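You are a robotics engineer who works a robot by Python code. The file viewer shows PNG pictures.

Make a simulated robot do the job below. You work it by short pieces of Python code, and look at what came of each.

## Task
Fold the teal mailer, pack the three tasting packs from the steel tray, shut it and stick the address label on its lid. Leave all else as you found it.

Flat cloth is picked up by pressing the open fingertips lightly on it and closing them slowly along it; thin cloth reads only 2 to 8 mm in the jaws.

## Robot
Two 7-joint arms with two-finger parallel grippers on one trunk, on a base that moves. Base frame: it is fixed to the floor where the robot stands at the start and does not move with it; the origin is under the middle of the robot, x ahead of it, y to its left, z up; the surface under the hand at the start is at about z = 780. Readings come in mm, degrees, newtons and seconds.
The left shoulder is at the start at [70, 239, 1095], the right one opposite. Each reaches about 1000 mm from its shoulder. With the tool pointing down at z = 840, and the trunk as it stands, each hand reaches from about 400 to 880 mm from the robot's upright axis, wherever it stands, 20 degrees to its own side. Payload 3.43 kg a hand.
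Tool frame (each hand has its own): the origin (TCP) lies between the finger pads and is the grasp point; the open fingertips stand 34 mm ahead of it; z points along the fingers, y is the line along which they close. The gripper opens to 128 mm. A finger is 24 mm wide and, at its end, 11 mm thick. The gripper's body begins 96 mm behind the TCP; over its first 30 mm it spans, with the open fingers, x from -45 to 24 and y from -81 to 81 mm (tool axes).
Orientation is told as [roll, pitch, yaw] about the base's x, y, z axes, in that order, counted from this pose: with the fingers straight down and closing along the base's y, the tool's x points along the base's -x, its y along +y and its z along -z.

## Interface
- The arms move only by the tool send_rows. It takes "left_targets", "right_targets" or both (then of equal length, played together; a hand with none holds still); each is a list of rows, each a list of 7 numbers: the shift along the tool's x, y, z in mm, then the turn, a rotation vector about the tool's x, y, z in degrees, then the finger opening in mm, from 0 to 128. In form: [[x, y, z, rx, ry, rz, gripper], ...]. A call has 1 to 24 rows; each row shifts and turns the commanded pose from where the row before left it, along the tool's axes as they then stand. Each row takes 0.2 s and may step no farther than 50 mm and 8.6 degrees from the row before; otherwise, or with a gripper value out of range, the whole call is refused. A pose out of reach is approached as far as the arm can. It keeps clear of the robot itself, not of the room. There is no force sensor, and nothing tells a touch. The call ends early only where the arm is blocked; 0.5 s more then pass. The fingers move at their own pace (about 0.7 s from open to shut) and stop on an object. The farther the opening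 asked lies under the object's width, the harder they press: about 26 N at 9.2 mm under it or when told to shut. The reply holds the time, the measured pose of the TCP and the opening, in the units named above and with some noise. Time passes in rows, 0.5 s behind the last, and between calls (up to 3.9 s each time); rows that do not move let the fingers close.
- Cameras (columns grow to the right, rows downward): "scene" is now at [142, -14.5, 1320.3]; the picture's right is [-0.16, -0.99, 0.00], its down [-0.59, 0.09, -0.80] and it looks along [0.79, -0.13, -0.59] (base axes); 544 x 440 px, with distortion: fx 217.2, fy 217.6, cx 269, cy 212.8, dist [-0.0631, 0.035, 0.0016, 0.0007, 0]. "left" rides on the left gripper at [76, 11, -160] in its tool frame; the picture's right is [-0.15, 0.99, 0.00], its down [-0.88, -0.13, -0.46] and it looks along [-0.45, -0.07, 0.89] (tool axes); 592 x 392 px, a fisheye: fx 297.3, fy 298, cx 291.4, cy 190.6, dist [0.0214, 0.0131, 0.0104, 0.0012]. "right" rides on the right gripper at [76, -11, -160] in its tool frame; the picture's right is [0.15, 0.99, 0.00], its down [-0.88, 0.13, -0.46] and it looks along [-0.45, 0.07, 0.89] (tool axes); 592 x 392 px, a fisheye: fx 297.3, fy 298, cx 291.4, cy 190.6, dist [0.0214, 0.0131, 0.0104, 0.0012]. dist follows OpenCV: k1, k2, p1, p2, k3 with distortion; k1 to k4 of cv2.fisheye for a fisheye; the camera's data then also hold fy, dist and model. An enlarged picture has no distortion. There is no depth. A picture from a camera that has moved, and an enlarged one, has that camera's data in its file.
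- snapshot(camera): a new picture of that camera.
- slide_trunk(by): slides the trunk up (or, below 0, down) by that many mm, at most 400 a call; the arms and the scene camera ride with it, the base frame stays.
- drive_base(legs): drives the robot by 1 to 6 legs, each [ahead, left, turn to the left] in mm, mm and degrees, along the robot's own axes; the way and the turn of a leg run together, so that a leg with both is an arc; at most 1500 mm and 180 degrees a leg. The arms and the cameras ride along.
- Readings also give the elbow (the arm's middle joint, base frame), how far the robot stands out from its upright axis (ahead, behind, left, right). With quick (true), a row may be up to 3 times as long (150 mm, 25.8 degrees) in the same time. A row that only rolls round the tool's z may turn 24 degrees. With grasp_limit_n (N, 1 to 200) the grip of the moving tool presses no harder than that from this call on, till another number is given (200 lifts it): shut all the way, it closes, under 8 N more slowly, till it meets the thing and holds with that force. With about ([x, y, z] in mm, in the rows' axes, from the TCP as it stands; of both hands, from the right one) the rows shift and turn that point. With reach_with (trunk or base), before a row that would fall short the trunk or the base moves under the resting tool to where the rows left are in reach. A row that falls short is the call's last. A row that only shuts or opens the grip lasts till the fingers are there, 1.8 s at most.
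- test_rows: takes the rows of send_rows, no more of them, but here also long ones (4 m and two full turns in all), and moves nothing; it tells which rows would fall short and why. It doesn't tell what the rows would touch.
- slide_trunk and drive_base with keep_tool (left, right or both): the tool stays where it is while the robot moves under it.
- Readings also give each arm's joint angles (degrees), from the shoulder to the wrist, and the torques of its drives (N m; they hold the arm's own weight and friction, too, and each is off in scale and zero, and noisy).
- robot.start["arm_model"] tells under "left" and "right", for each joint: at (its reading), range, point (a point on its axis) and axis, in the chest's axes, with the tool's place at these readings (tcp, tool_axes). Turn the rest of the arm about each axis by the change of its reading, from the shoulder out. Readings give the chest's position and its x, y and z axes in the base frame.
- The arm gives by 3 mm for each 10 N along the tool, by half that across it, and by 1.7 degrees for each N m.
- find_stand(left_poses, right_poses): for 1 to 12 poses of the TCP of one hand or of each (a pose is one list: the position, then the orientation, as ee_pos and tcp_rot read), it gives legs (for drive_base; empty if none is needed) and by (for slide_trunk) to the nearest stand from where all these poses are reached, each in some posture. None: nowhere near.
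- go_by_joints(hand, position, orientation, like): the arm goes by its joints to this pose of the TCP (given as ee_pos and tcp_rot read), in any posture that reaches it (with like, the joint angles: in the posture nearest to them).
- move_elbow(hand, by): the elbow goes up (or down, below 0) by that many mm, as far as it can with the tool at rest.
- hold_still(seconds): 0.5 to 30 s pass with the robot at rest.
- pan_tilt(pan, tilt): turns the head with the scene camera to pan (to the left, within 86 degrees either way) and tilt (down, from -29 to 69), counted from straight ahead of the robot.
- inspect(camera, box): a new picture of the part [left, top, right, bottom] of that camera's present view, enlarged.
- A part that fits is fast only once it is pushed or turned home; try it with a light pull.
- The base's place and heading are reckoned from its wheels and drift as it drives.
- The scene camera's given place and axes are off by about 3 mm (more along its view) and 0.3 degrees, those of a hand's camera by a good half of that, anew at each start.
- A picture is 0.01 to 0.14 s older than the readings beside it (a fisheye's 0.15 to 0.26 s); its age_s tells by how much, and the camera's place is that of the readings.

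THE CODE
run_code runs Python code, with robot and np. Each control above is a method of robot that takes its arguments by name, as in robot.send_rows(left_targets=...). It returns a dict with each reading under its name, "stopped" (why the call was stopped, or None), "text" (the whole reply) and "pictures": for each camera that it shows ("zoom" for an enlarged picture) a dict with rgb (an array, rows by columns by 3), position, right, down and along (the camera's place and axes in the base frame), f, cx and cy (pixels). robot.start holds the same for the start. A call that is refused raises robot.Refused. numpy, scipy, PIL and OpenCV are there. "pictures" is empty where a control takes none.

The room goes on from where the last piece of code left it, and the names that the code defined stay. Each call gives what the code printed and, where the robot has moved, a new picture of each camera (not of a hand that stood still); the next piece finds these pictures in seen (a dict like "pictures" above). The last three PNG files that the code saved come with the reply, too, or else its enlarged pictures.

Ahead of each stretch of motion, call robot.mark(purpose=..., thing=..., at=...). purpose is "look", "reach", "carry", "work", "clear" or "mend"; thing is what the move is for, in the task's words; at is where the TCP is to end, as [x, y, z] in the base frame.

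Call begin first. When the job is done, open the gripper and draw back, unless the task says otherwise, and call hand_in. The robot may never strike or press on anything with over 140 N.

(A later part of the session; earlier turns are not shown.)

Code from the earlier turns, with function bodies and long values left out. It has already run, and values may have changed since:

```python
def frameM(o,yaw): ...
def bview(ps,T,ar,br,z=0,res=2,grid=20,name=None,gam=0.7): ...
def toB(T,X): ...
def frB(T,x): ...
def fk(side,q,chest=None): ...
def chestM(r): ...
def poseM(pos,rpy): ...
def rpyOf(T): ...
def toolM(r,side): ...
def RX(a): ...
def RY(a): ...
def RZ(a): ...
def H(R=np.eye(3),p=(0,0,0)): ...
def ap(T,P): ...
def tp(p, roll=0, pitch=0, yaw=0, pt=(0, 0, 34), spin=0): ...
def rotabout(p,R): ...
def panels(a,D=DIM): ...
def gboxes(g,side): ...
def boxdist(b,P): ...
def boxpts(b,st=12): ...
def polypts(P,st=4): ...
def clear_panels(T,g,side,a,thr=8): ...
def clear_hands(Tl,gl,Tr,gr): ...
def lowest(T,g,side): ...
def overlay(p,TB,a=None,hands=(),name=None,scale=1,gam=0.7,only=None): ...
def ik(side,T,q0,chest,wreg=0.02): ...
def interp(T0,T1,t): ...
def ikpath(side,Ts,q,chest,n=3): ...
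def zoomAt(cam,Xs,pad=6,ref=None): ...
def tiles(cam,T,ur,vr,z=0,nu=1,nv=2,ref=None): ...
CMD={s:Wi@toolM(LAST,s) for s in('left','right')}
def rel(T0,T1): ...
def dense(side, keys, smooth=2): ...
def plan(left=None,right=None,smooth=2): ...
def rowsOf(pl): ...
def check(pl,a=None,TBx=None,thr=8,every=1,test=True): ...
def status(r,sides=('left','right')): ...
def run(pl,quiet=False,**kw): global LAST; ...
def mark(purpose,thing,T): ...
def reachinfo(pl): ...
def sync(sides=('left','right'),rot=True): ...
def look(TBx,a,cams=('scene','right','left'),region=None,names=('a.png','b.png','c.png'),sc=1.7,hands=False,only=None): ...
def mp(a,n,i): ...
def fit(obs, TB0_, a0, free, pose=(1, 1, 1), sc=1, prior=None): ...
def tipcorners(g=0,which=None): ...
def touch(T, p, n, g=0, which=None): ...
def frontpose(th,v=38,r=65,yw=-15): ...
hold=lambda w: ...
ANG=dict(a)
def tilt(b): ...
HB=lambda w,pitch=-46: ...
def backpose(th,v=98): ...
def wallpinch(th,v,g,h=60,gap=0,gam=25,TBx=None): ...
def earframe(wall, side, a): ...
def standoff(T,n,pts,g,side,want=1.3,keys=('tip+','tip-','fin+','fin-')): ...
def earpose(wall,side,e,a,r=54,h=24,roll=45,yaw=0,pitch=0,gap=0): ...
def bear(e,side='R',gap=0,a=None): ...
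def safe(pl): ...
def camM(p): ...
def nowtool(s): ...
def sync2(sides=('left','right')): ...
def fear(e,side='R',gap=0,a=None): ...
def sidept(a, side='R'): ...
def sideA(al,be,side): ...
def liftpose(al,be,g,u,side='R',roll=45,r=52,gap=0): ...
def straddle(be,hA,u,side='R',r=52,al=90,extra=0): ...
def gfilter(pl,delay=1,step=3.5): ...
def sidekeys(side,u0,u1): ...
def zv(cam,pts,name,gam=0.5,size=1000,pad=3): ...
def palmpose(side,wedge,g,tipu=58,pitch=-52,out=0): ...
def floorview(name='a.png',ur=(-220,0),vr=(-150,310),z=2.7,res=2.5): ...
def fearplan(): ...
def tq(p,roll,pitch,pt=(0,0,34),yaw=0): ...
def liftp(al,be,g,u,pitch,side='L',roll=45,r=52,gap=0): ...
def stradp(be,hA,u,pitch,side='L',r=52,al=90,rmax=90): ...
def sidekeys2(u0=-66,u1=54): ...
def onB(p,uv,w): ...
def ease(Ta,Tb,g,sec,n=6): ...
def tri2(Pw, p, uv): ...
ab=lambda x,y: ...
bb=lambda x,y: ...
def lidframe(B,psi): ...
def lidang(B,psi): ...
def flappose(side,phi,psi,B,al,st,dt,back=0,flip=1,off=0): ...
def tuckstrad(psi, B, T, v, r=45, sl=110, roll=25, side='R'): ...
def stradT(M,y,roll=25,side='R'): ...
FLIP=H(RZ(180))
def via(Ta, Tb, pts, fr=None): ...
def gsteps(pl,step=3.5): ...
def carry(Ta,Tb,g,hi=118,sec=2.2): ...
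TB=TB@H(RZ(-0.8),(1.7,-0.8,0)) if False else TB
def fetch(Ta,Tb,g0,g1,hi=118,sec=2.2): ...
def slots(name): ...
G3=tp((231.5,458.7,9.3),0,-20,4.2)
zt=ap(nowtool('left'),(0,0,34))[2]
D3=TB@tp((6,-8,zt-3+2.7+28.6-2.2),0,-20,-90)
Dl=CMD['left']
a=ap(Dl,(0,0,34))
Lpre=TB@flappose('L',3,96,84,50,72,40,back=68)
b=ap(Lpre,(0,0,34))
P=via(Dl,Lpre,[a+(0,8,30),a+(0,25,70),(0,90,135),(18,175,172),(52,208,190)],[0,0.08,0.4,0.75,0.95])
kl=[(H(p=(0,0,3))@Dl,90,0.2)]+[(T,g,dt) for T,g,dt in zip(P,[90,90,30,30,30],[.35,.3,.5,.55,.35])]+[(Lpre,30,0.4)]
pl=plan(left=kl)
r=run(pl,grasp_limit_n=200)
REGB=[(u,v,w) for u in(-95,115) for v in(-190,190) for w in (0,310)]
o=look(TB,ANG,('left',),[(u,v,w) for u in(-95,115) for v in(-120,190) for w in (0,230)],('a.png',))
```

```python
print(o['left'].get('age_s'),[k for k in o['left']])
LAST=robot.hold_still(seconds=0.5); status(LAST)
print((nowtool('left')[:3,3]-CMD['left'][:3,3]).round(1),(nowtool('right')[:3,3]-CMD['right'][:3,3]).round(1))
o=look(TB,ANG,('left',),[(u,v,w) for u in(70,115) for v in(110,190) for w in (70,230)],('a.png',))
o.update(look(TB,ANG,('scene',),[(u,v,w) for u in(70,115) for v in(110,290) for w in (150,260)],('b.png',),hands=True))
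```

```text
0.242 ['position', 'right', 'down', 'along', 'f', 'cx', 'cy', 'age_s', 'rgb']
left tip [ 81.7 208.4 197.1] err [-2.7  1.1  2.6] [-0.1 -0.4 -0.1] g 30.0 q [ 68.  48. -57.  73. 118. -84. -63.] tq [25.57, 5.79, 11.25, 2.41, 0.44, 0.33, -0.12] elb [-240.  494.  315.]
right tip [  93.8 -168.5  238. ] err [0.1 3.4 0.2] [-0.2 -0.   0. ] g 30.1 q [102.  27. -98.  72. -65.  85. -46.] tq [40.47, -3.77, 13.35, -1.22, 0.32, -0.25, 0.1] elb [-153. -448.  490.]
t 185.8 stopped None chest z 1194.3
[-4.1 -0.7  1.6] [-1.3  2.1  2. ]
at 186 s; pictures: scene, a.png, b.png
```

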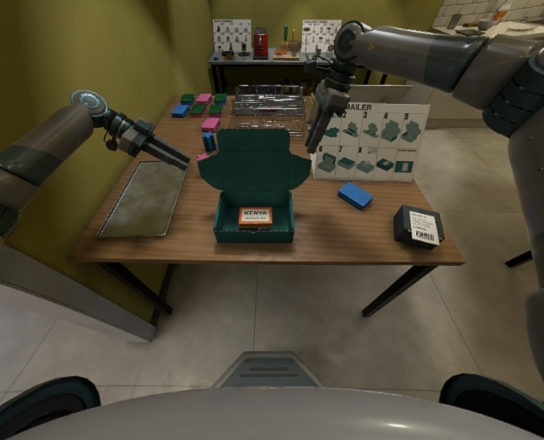

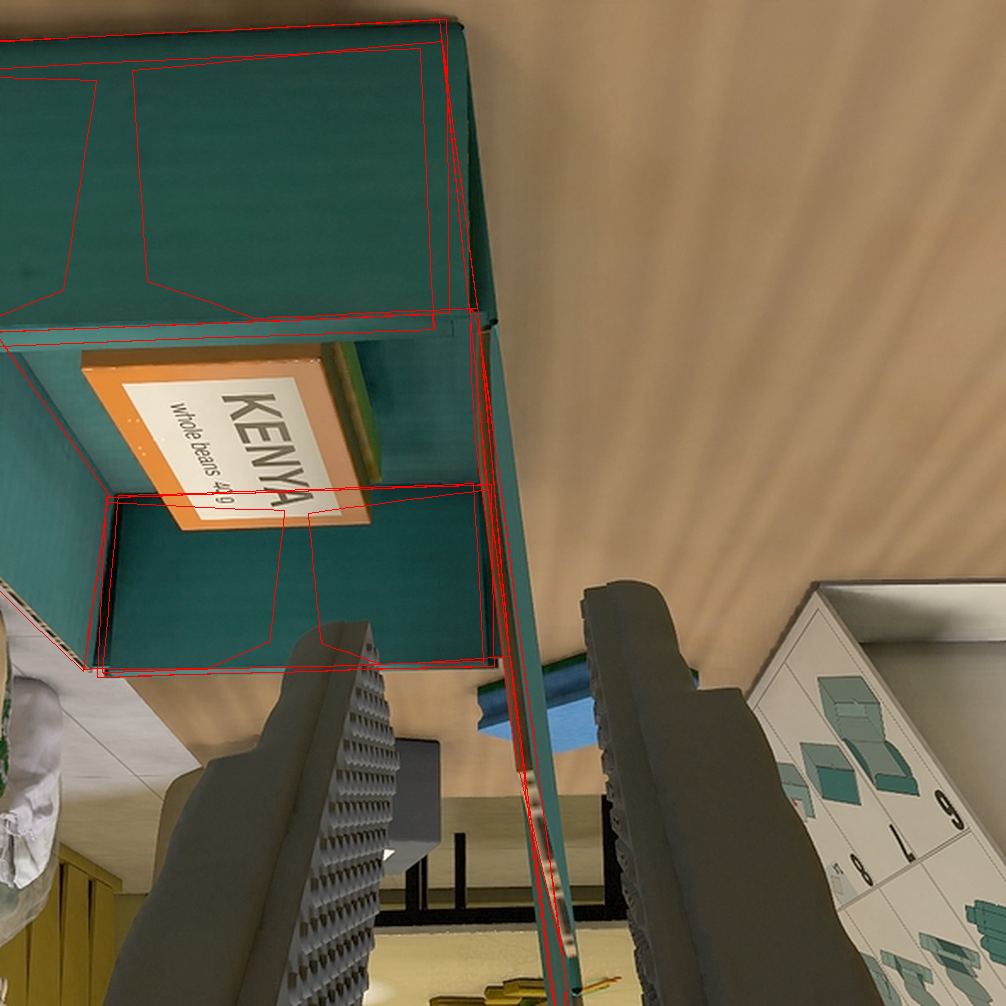

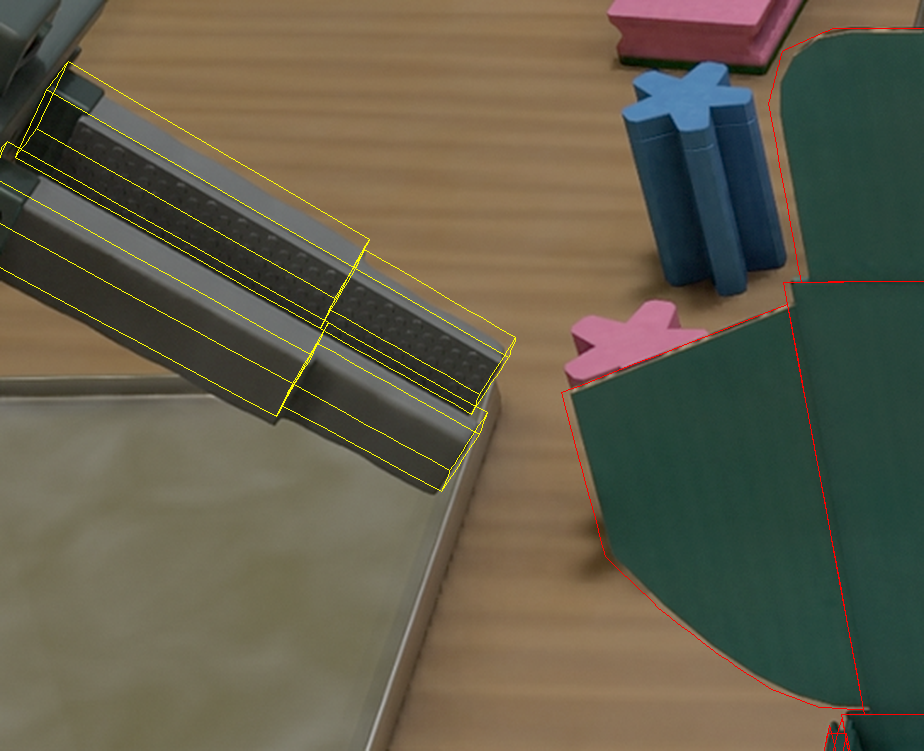

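```python
TB=H(RZ(-0.8),(-10.3,1.0,0)); ANG.update(DL=2,DR=0)
sync2()
FLp=lambda phi,psi=96,B=84,back=0,off=0: TB@flappose('L',phi,psi,B,50,72,40,back=back,off=off)
FRp=lambda phi,psi=96,B=84,back=0,off=0: TB@flappose('R',phi,psi,B,15,100,45,back=back,flip=-1,off=off)
Bof=lambda psi: float(np.interp(psi,[76,92],[90.7,84]))
kin=lambda F,ph: [(F(ph,back=30),30,0.4),(F(ph,back=6),30,0.3),(F(ph),30,0.3)]
phis=[4,9,16,24,32,40,48,56,64,72,80,87,92,95]
psis=[94,90,85,79,73,67,61,57,55]
full=plan(left=kin(FLp,2)+[(FLp(p),0,0.2) for p in phis]+[(FLp(95,s,Bof(s)),0,0.2) for s in psis],right=kin(FRp,0)+[(FRp(p),0,0.2) for p in phis]+[(FRp(95,s,Bof(s)),0,0.2) for s in psis])
check(full); reachinfo(full)
for ph,s in ((0,96),(45,96),(95,96),(95,75),(95,55)):
    a={**ANG,'DL':ph,'DR':ph,**lidang(Bof(s),s)}; Ti=np.linalg.inv(TB)
    print(ph,s,clear_panels(Ti@FLp(ph,s,Bof(s)),2.7,'left',a,25),clear_panels(Ti@FRp(ph,s,Bof(s)),2.7,'right',a,25),min(lowest(FLp(ph,s,Bof(s)),3,'left').values()))
for T in (0,30,50,70,90,110):
    a={**ANG,'DL':95,'DR':90,'T':T,**lidang(90.7,55)}; print(T,clear_panels(Ti@FLp(95,55,90.7),2.7,'left',a,40).get('T'))
```

```text
left rows 28 max step 20.6 max turn 8.0
right rows 28 max step 17.2 max turn 8.0
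hands (71.4, 'body', 'body', 20)
every row is in reach
left shoulder-wrist 358.0 663.0
right shoulder-wrist 368.0 659.0
0 96 {'DL': ('tip-', 1.3)} {'DR': ('tip-', 1.3)} 140.0
45 96 {'DL': ('tip-', 1.3)} {'DR': ('tip-', 1.3)} 143.9
95 96 {'DL': ('tip-', 1.3)} {'DR': ('tip-', 1.3)} 146.2
95 75 {'DL': ('tip-', 1.3)} {'DR': ('tip-', 1.3)} 121.5
95 55 {'DL': ('tip-', 1.3), 'L': ('tip+', 22.4), 'L1': ('tip+', 22.3), 'L2': ('tip+', 22.4)} {'DR': ('tip-', 1.3)} 26.8
0 None
30 None
50 None
70 ('body', 38.2)
90 ('fin-', 29.8)
110 ('fin-', 13.7)
at 186 s; pictures: scene
```

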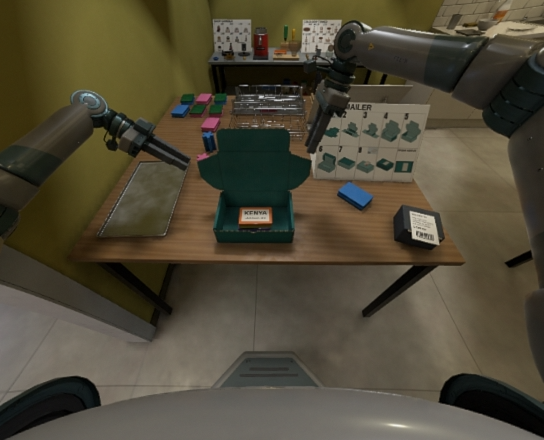

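```python
pl=plan(left=kin(FLp,2),right=kin(FRp,0))
pl['left']+=[(FLp(2),30),(FLp(2),0)]; pl['right']+=[(FRp(0),30),(FRp(0),0)]
mark('reach','dust flaps of the mailer',FLp(2))
r=run(pl,grasp_limit_n=200)
print((nowtool('left')[:3,3]-CMD['left'][:3,3]).round(1),(nowtool('right')[:3,3]-CMD['right'][:3,3]).round(1))
o=look(TB,ANG,('scene',),REGB,('a.png',),hands=True)
```

```text
left tip [ 86.9 154.5 150.7] err [1.6 1.9 0. ] [-0.2 -0.1 -0.1] g 2.2 q [ 65.  43. -58.  73. 115. -80. -63.] tq [28.03, 6.43, 10.6, 1.53, 0.36, 0.13, -0.08] elb [-223.  467.  292.]
right tip [  86.9 -160.4  176.2] err [ 1.5 -1.9 -2.1] [-0.3  0.1  0.1] g 1.8 q [  98.   27. -100.   75.  -67.   78.  -44.] tq [40.95, -1.66, 13.31, -0.92, -0.01, 0.13, 0.04] elb [-147. -451.  463.]
t 188.1 stopped None chest z 1196.1
[-0.6 -0.2  0.3] [ 1.6 -1.3 -0.6]
at 188 s; pictures: scene, right, left, a.png
```

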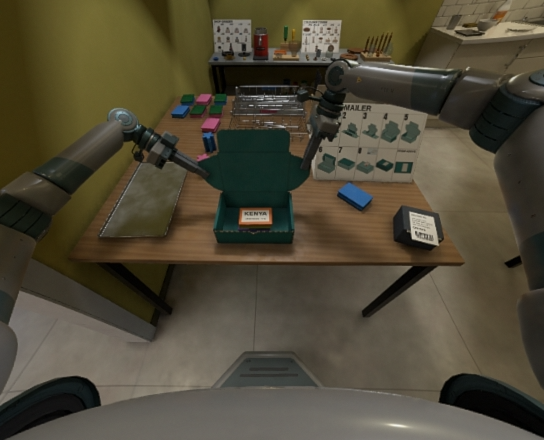

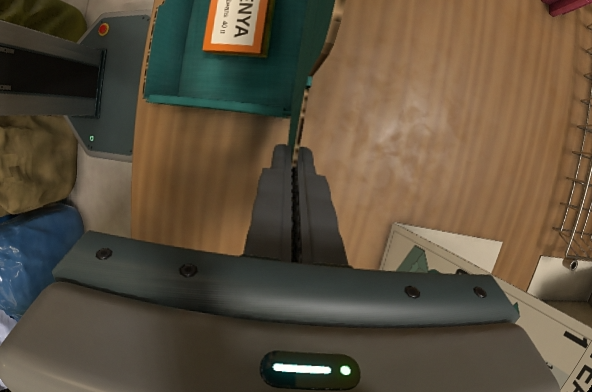

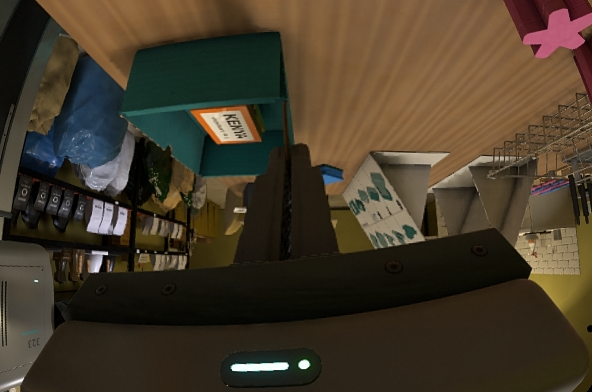

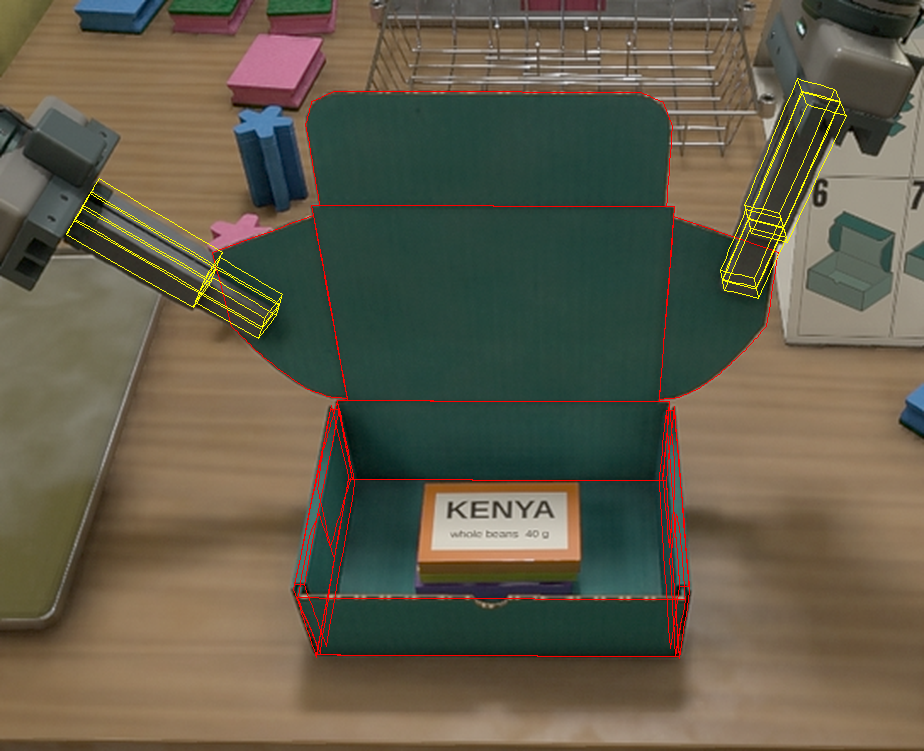

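```python
pl=plan(left=[(FLp(p),0,0.2) for p in phis],right=[(FRp(p),0,0.2) for p in phis]); assert safe(pl)
mark('work','dust flaps of the mailer',FLp(95))
r=run(pl)
ANG.update(DL=94,DR=94)
print((nowtool('left')[:3,3]-CMD['left'][:3,3]).round(1),(nowtool('right')[:3,3]-CMD['right'][:3,3]).round(1))
o=look(TB,ANG,('scene',),REGB,('a.png',))
p=zv('left',[(60,100,70),(95,130,70),(60,130,130),(95,100,130)],'b.png')
p=zv('scene',[(20,-95,70),(95,-130,70),(20,-130,150),(95,-95,150)],'c.png')
```

```text
every row is in reach
left tip [ 48.2 111.3 154.9] err [ 1.3  2.2 -0.1] [-0.4 -0.8 -1. ] g 2.3 q [  63.   36.  -68.  128.   29. -102.   77.] tq [21.79, 5.48, 10.02, -1.25, -1.39, -1.38, 0.18] elb [-202.  420.  258.]
right tip [  41.8 -108.6  182. ] err [ 0.2  0.  -1. ] [ 0.2 -0.3  0.7] g 1.9 q [ 112.   19. -115.   97.  -81.   69.   78.] tq [36.07, -1.09, 9.4, -1.94, -0.28, 1.26, 0.39] elb [-149. -396.  553.]
t 191.3 stopped None chest z 1192.4
[ 0.6 -0.6 -0.1] [-0.6  1.1 -1.5]
at 191 s; pictures: scene, right, left, a.png, b.png, c.png
```

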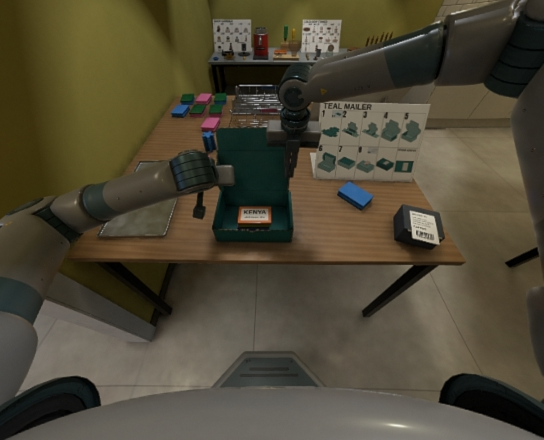

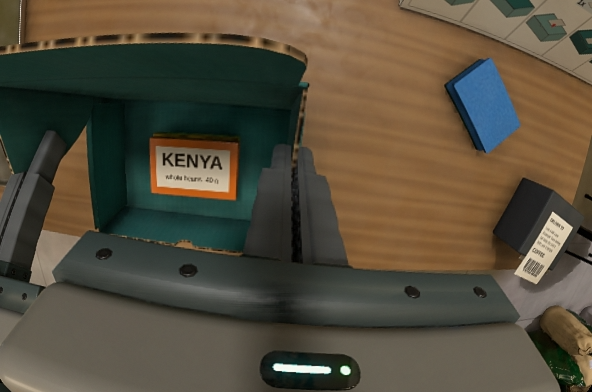

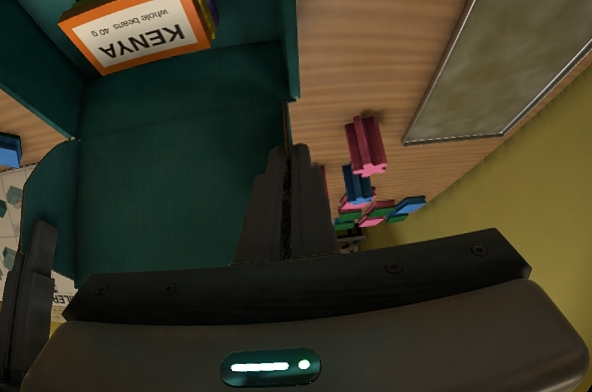

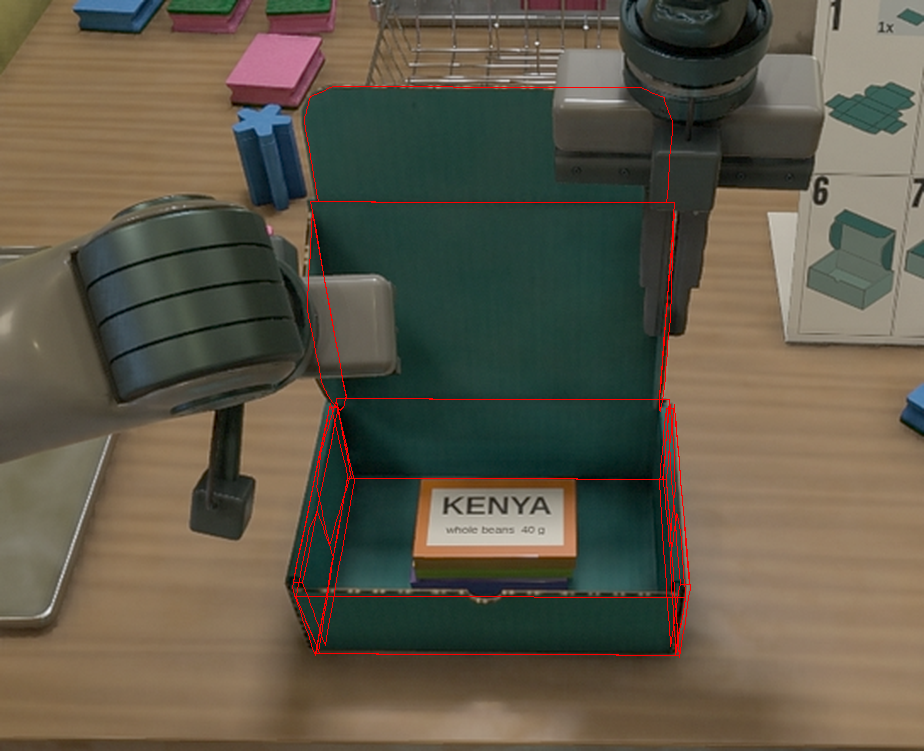

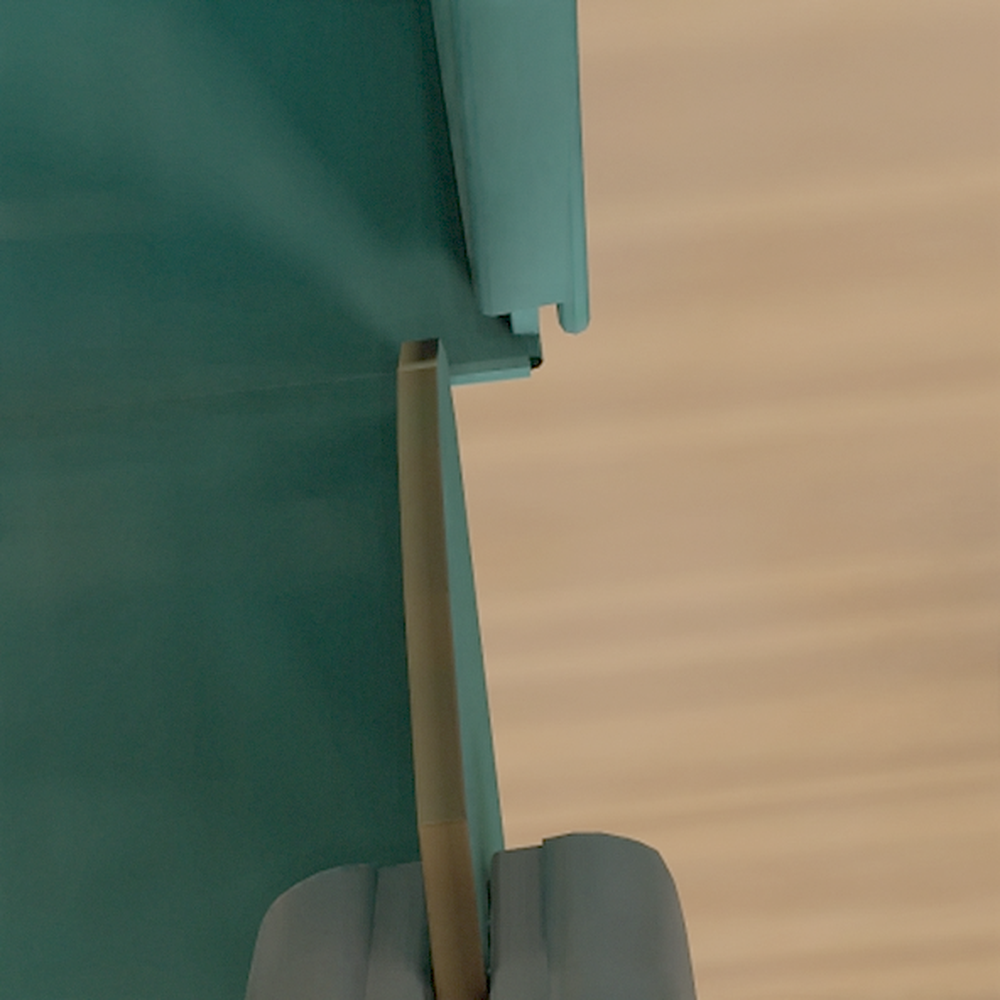

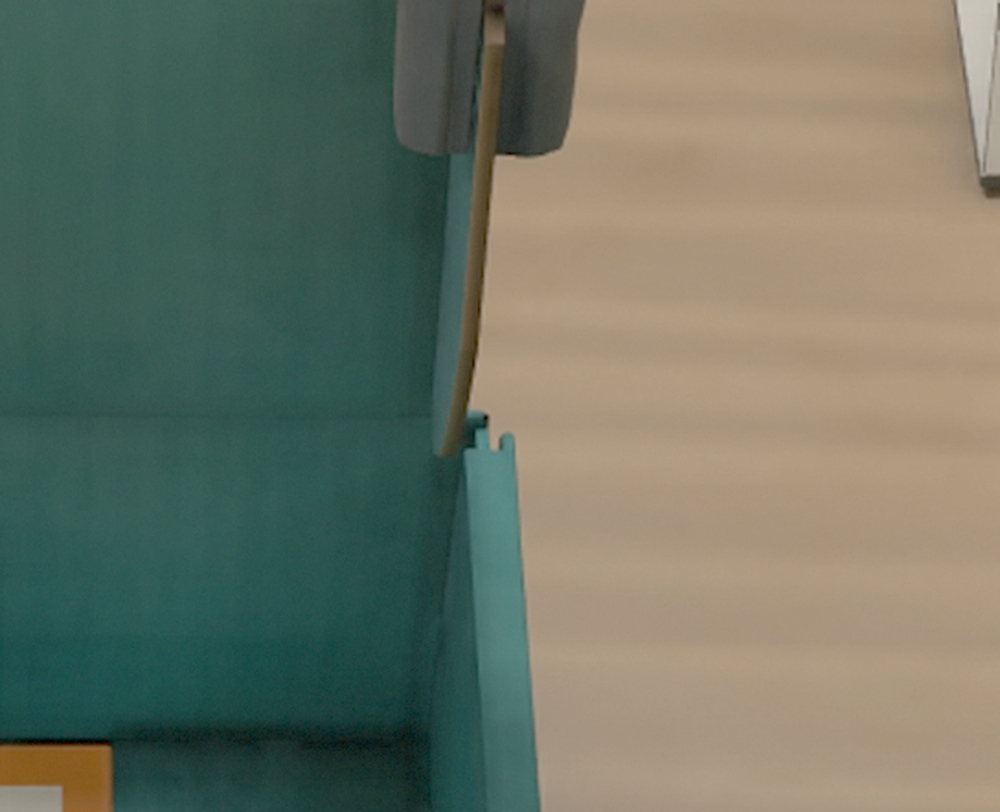

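```python
dn=lambda i: H(p=(0,0,-min(1.0,0.25*(i+1))))
pl=plan(left=[(dn(i)@FLp(95,s,Bof(s)),0,0.2) for i,s in enumerate(psis)]+[(None,0,0.2)],right=[(dn(i)@FRp(95,s,Bof(s)),0,0.2) for i,s in enumerate(psis)]+[(None,0,0.2)]); assert safe(pl)
mark('work','lid of the mailer',FLp(95,55,90.7))
r=run(pl)
ANG.update(lidang(90.7,55))
print((nowtool('left')[:3,3]-CMD['left'][:3,3]).round(1),(nowtool('right')[:3,3]-CMD['right'][:3,3]).round(1))
REGC=[(u,v,w) for u in(-95,95) for v in(-135,135) for w in (0,270)]
o=look(TB,ANG,('scene','left','right'),REGC,('a.png','b.png','c.png'))
```

```text
every row is in reach
left tip [ -3.7 110.  114.9] err [0.6 0.1 0.2] [-0.1 -0.6 -1. ] g 2.4 q [ 45.  38. -92. 130. -42. -95.  94.] tq [18.51, 8.52, 10.13, 3.25, -1.54, -2.29, 0.23] elb [-281.  434.  164.]
right tip [ -25.9 -108.4  134.4] err [ 1.4 -0.8 -0.3] [-0.  -0.5  0.6] g 2.1 q [ 104.   13. -127.  134. -145.   90.  139.] tq [28.61, 0.04, 5.89, 1.39, 1.37, 1.05, 0.55] elb [-125. -355.  500.]
t 193.7 stopped None chest z 1195.0
[-0.8 -0.5  0.5] [-0.2  0.1 -0.6]
at 194 s; pictures: scene, right, left, a.png, b.png, c.png
```

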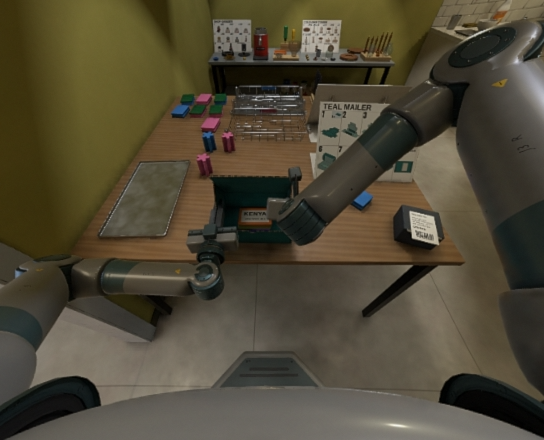

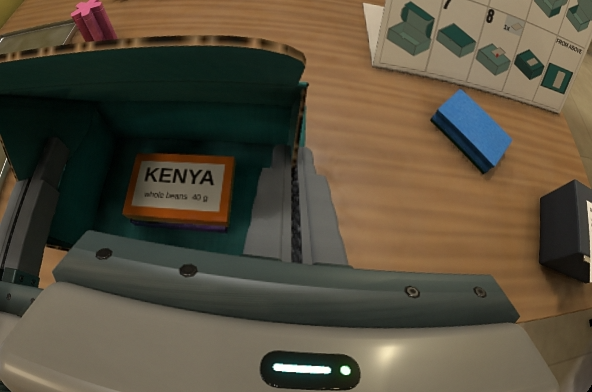

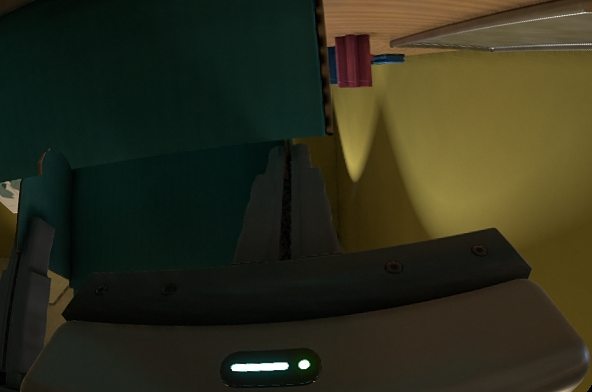

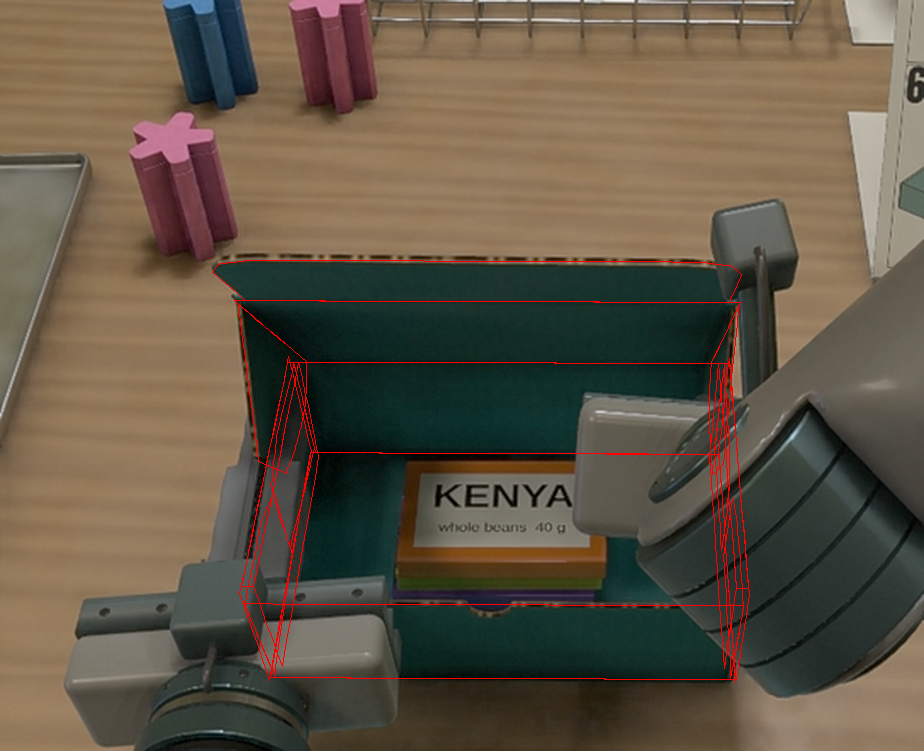

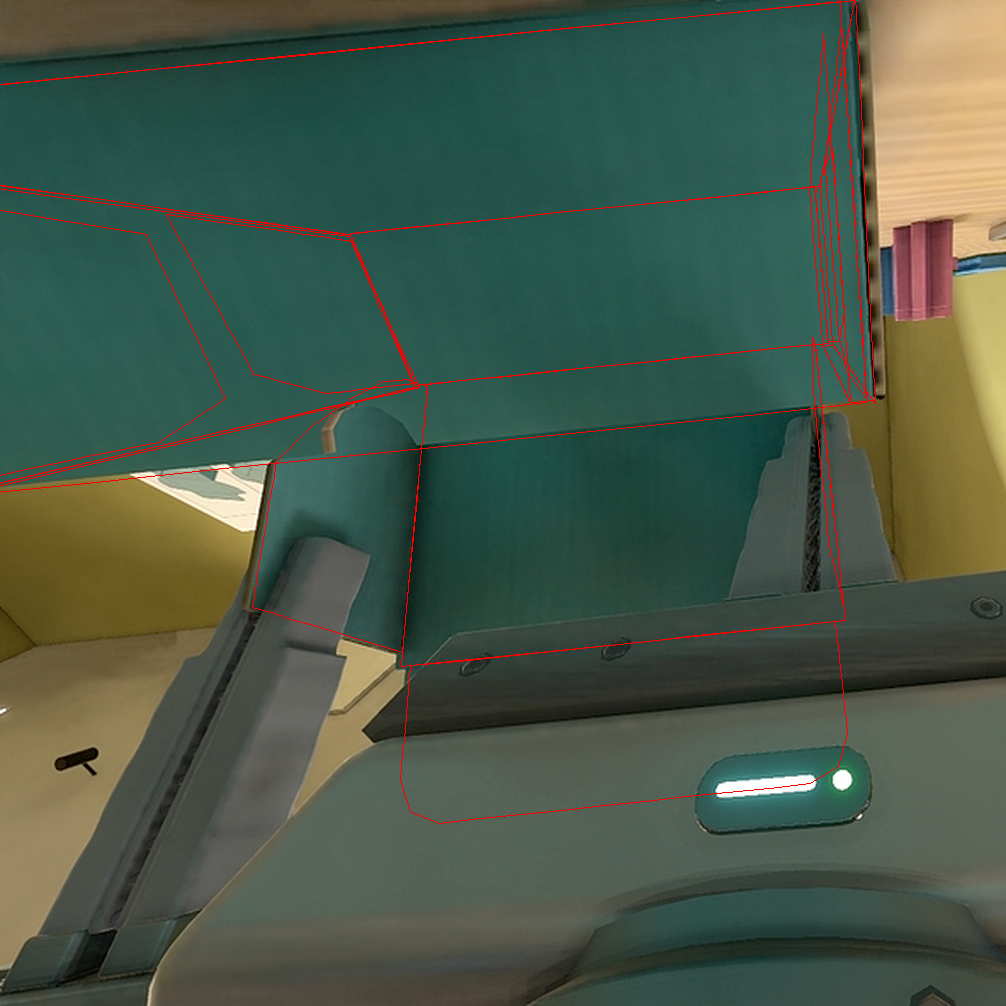

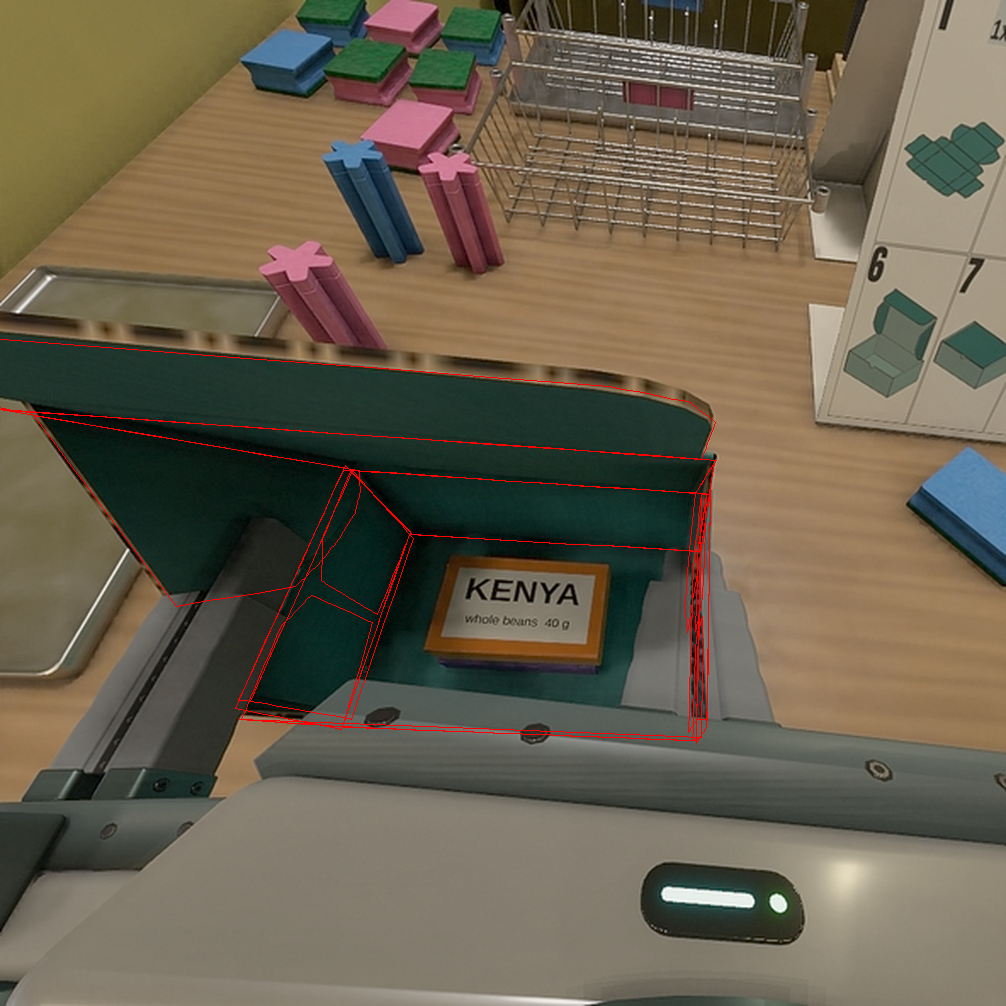

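```python
def sfinger(A,Bp,v,roll=0):
    # pose with the front pad's tip edge at A and the rear pad's at Bp (box frame, u-w plane)
    A=np.array([A[0],v,A[-1]],float); Bp=np.array([Bp[0],v,Bp[-1]],float); y=Bp-A; g=np.linalg.norm(y)
    return stradT((A+Bp)/2,y/g,roll)@FLIP,g
def tuckpt(psi,B,T,r,off=1.35):
    Hh,s,d=lidframe(B,psi); a=np.radians(T); e=s*np.cos(a)+d*np.sin(a); n=s*np.sin(a)-d*np.cos(a); return Hh+155*s+r*e+off*n
def lidpt(psi,B,sl,off=1.35):
    Hh,s,d=lidframe(B,psi); return Hh+sl*s-off*d
VT=15; ROLL=8
def foldkey(T,g,gap=0,r=48,psi=55.5):
    P=tuckpt(psi,90.7,T,r+(6 if T<40 else 0),1.35+gap); A=P+np.array([11. if T<45 else (5. if T<62 else 0.),0,0])
    return sfinger(A,A+np.array([g,0,0]),VT,ROLL)[0]
S0=TB@foldkey(0,72,gap=9)
Ra=TB@flappose('R',90,55,90.7,15,100,45,back=50,flip=-1)
P=via(Ra,S0,[ap(TB,x) for x in [(-88,-108,218),(-92,-70,275),(-45,-20,296),(-2,12,284)]],[0.2,0.5,0.78,0.96])
kr=[(None,26,0.2),(TB@flappose('R',91,55,90.7,15,100,45,back=14,flip=-1),26,0.25),(Ra,26,0.35)]+[(T,g,dt) for T,g,dt in zip(P,[26,26,72,72],[.62,.9,.85,.55])]+[(S0,72,0.35)]
pl=plan(right=kr); pl['right']=[(T,26 if i<12 else 72) for i,(T,g) in enumerate(pl['right'])]
a={**ANG,'DR':88}
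check(pl,a,TB,thr=16); reachinfo(pl)
for T,g in ((0,72),(20,72),(40,72),(55,72),(70,72),(85,72),(95,66),(106,57)):
    K=foldkey(T,g); print(T,ap(K,(0,0,34)).round(1),clear_panels(K,g,'right',{**a,'T':T,**lidang(90.7,55.5)},15),clear_hands(CMD['left'],2,TB@K,g))
p=zv('right',[(80,110,70),(0,110,70),(80,110,120),(0,110,120)],'a.png',gam=0.4)
```

```text
right rows 21 max step 21.2 max turn 6.3
hands (72.4, 'body', 'body', 0)
  right 0 {'DR': ('tip+', 5.7)}
  right 1 {'DR': ('tip+', 8.4)}
  right 2 {'DR': ('tip+', 10.1)}
  right 18 {'T': ('tip-', 15.1)}
  right 19 {'T': ('tip-', 11.6)}
  right 20 {'T': ('tip-', 12.4)}
right hand would fall short: row 6, 7 (row 6: joint 4 at its end (1 is at the shoulder); short by 19.0 mm and 6.0 degrees; another posture of the arm reaches the last pose; with reach_with the robot looks for a place from which the rows are in reach)
right shoulder-wrist 295.0 616.0
0 [  8.1  26.9 254. ] {'T': ('tip-', 2.2)} (111.5, 'body', 'tip-')
20 [ -5.6  26.9 241.2] {'T': ('tip-', 2.4)} (92.9, 'body', 'tip-')
40 [ -8.3  26.9 222.8] {'T': ('tip-', 1.5)} (78.5, 'body', 'tip-')
55 [-16.4  26.9 210.5] {'T': ('tip-', 1.4)} (64.6, 'body', 'tip-')
70 [-20.3  26.9 198. ] {'lid': ('tip+', 14.7), 'T': ('tip-', 1.5)} (55.0, 'body', 'tip-')
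85 [-15.9  26.9 186.2] {'lid': ('tip+', 11.6), 'T': ('tip-', 1.5)} (54.9, 'body', 'tip-')
95 [-14.3  26.9 179.2] {'lid': ('tip+', 6.6), 'T': ('tip-', 1.5)} (58.2, 'body', 'tip-')
106 [-12.5  26.9 172.5] {'lid': ('tip+', 1.1), 'T': ('tip-', 1.4)} (64.2, 'body', 'tip-')
at 194 s; pictures: scene, a.png
```

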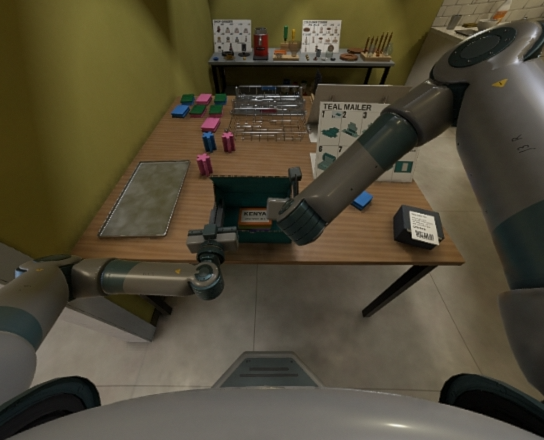

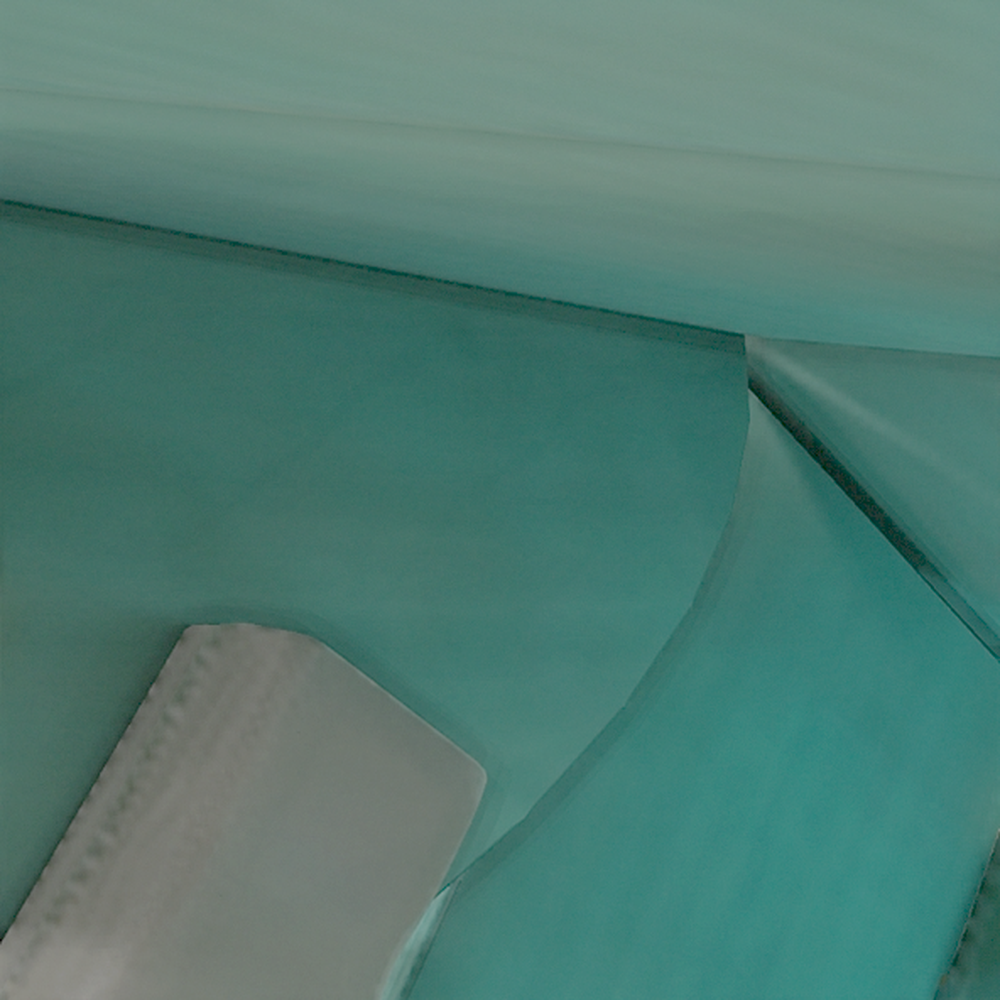

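```python
Ra=TB@flappose('R',90,55,90.7,15,100,45,back=42,flip=-1)
P=via(Ra,S0,[ap(TB,x) for x in [(-52,-140,186),(-38,-160,240),(-14,-120,288),(4,-30,292),(9,22,280)]],[0.13,0.38,0.64,0.88,0.98])
kr=[(None,26,0.2),(TB@flappose('R',91,55,90.7,15,100,45,back=14,flip=-1),26,0.25),(Ra,26,0.3)]+[(T,26,dt) for T,dt in zip(P,[.4,.7,.72,.68,.4])]+[(S0,72,0.35)]
pl=plan(right=kr); pl['right']=[(T,26 if i<13 else 72) for i,(T,g) in enumerate(pl['right'])]
check(pl,a,TB,thr=18); reachinfo(pl)
```

```text
right rows 20 max step 28.1 max turn 7.0
hands (72.5, 'body', 'body', 0)
  right 0 {'DR': ('tip+', 5.7)}
  right 1 {'DR': ('tip+', 8.6)}
  right 2 {'DR': ('tip+', 10.3)}
  right 3 {'DR': ('tip-', 16.1)}
  right 10 {'T': ('tip-', 16.7)}
  right 13 {'T': ('tip-', 14.7)}
  right 14 {'T': ('tip-', 17.3)}
  right 18 {'T': ('tip-', 15.7)}
  right 19 {'T': ('tip-', 12.4)}
every row is in reach
right shoulder-wrist 311.0 616.0
at 194 s; pictures: scene
```

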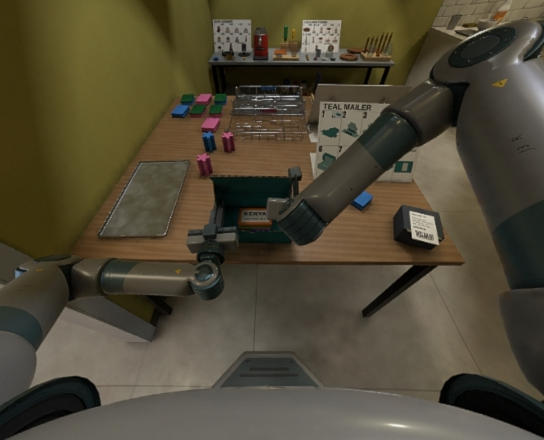

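```python
d1=H(p=(0,0,-1))
Ra=TB@flappose('R',88,55,90.7,15,100,45,back=42,flip=-1)
P=via(Ra,S0,[ap(TB,x) for x in [(-51,-142,186),(-36,-162,240),(-13,-122,290),(4,-30,294),(9,22,280)]],[0.16,0.42,0.67,0.89,0.98])
kr=[(d1@FRp(88,55,90.7),0,0.4),(None,26,0.2),(FRp(88,55,90.7,back=14),26,0.25),(Ra,26,0.3)]+[(T,26,dt) for T,dt in zip(P,[.45,.7,.72,.68,.4])]+[(S0,72,0.3),(None,72,0.2)]
pl=plan(left=[(d1@FLp(88,55,90.7),0,0.4)],right=kr); pl['right']=[(T,0 if i<2 else 26 if i<15 else 72) for i,(T,g) in enumerate(pl['right'])]
assert safe(pl); reachinfo(pl); print(len(pl['right']))
mark('reach','tuck flap of the mailer',S0)
r=run(pl)
ANG.update(DL=88,DR=88)
print((nowtool('left')[:3,3]-CMD['left'][:3,3]).round(1),(nowtool('right')[:3,3]-CMD['right'][:3,3]).round(1))
o=look(TB,ANG,('scene','left','right'),REGC,('a.png','b.png','c.png'))
```

```text
every row is in reach
left shoulder-wrist 388.0 391.0
right shoulder-wrist 312.0 616.0
23
left tip [ -3.1 117.6 114.7] err [1.3 2.3 0.3] [ 0.2 -0.1 -0. ] g 2.1 q [ 46.  43. -94. 131. -41. -89.  92.] tq [18.01, 4.88, 7.89, 2.62, -1.45, -0.39, -0.01] elb [-289.  463.  180.]
right tip [  7.4  26.  258.4] err [ 2.  -1.5 -0.6] [-0.3  0.2 -0.1] g 72.0 q [ 114.    8. -109.   84.  -61.   71.  -21.] tq [37.49, -1.49, 12.87, -2.77, 0.09, -0.17, -0.01] elb [-147. -310.  582.]
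t 198.6 stopped None chest z 1195.3
[0.7 0.5 0.6] [ 2.4 -1.8 -1.4]
at 199 s; pictures: scene, right, left, a.png, b.png, c.png
```

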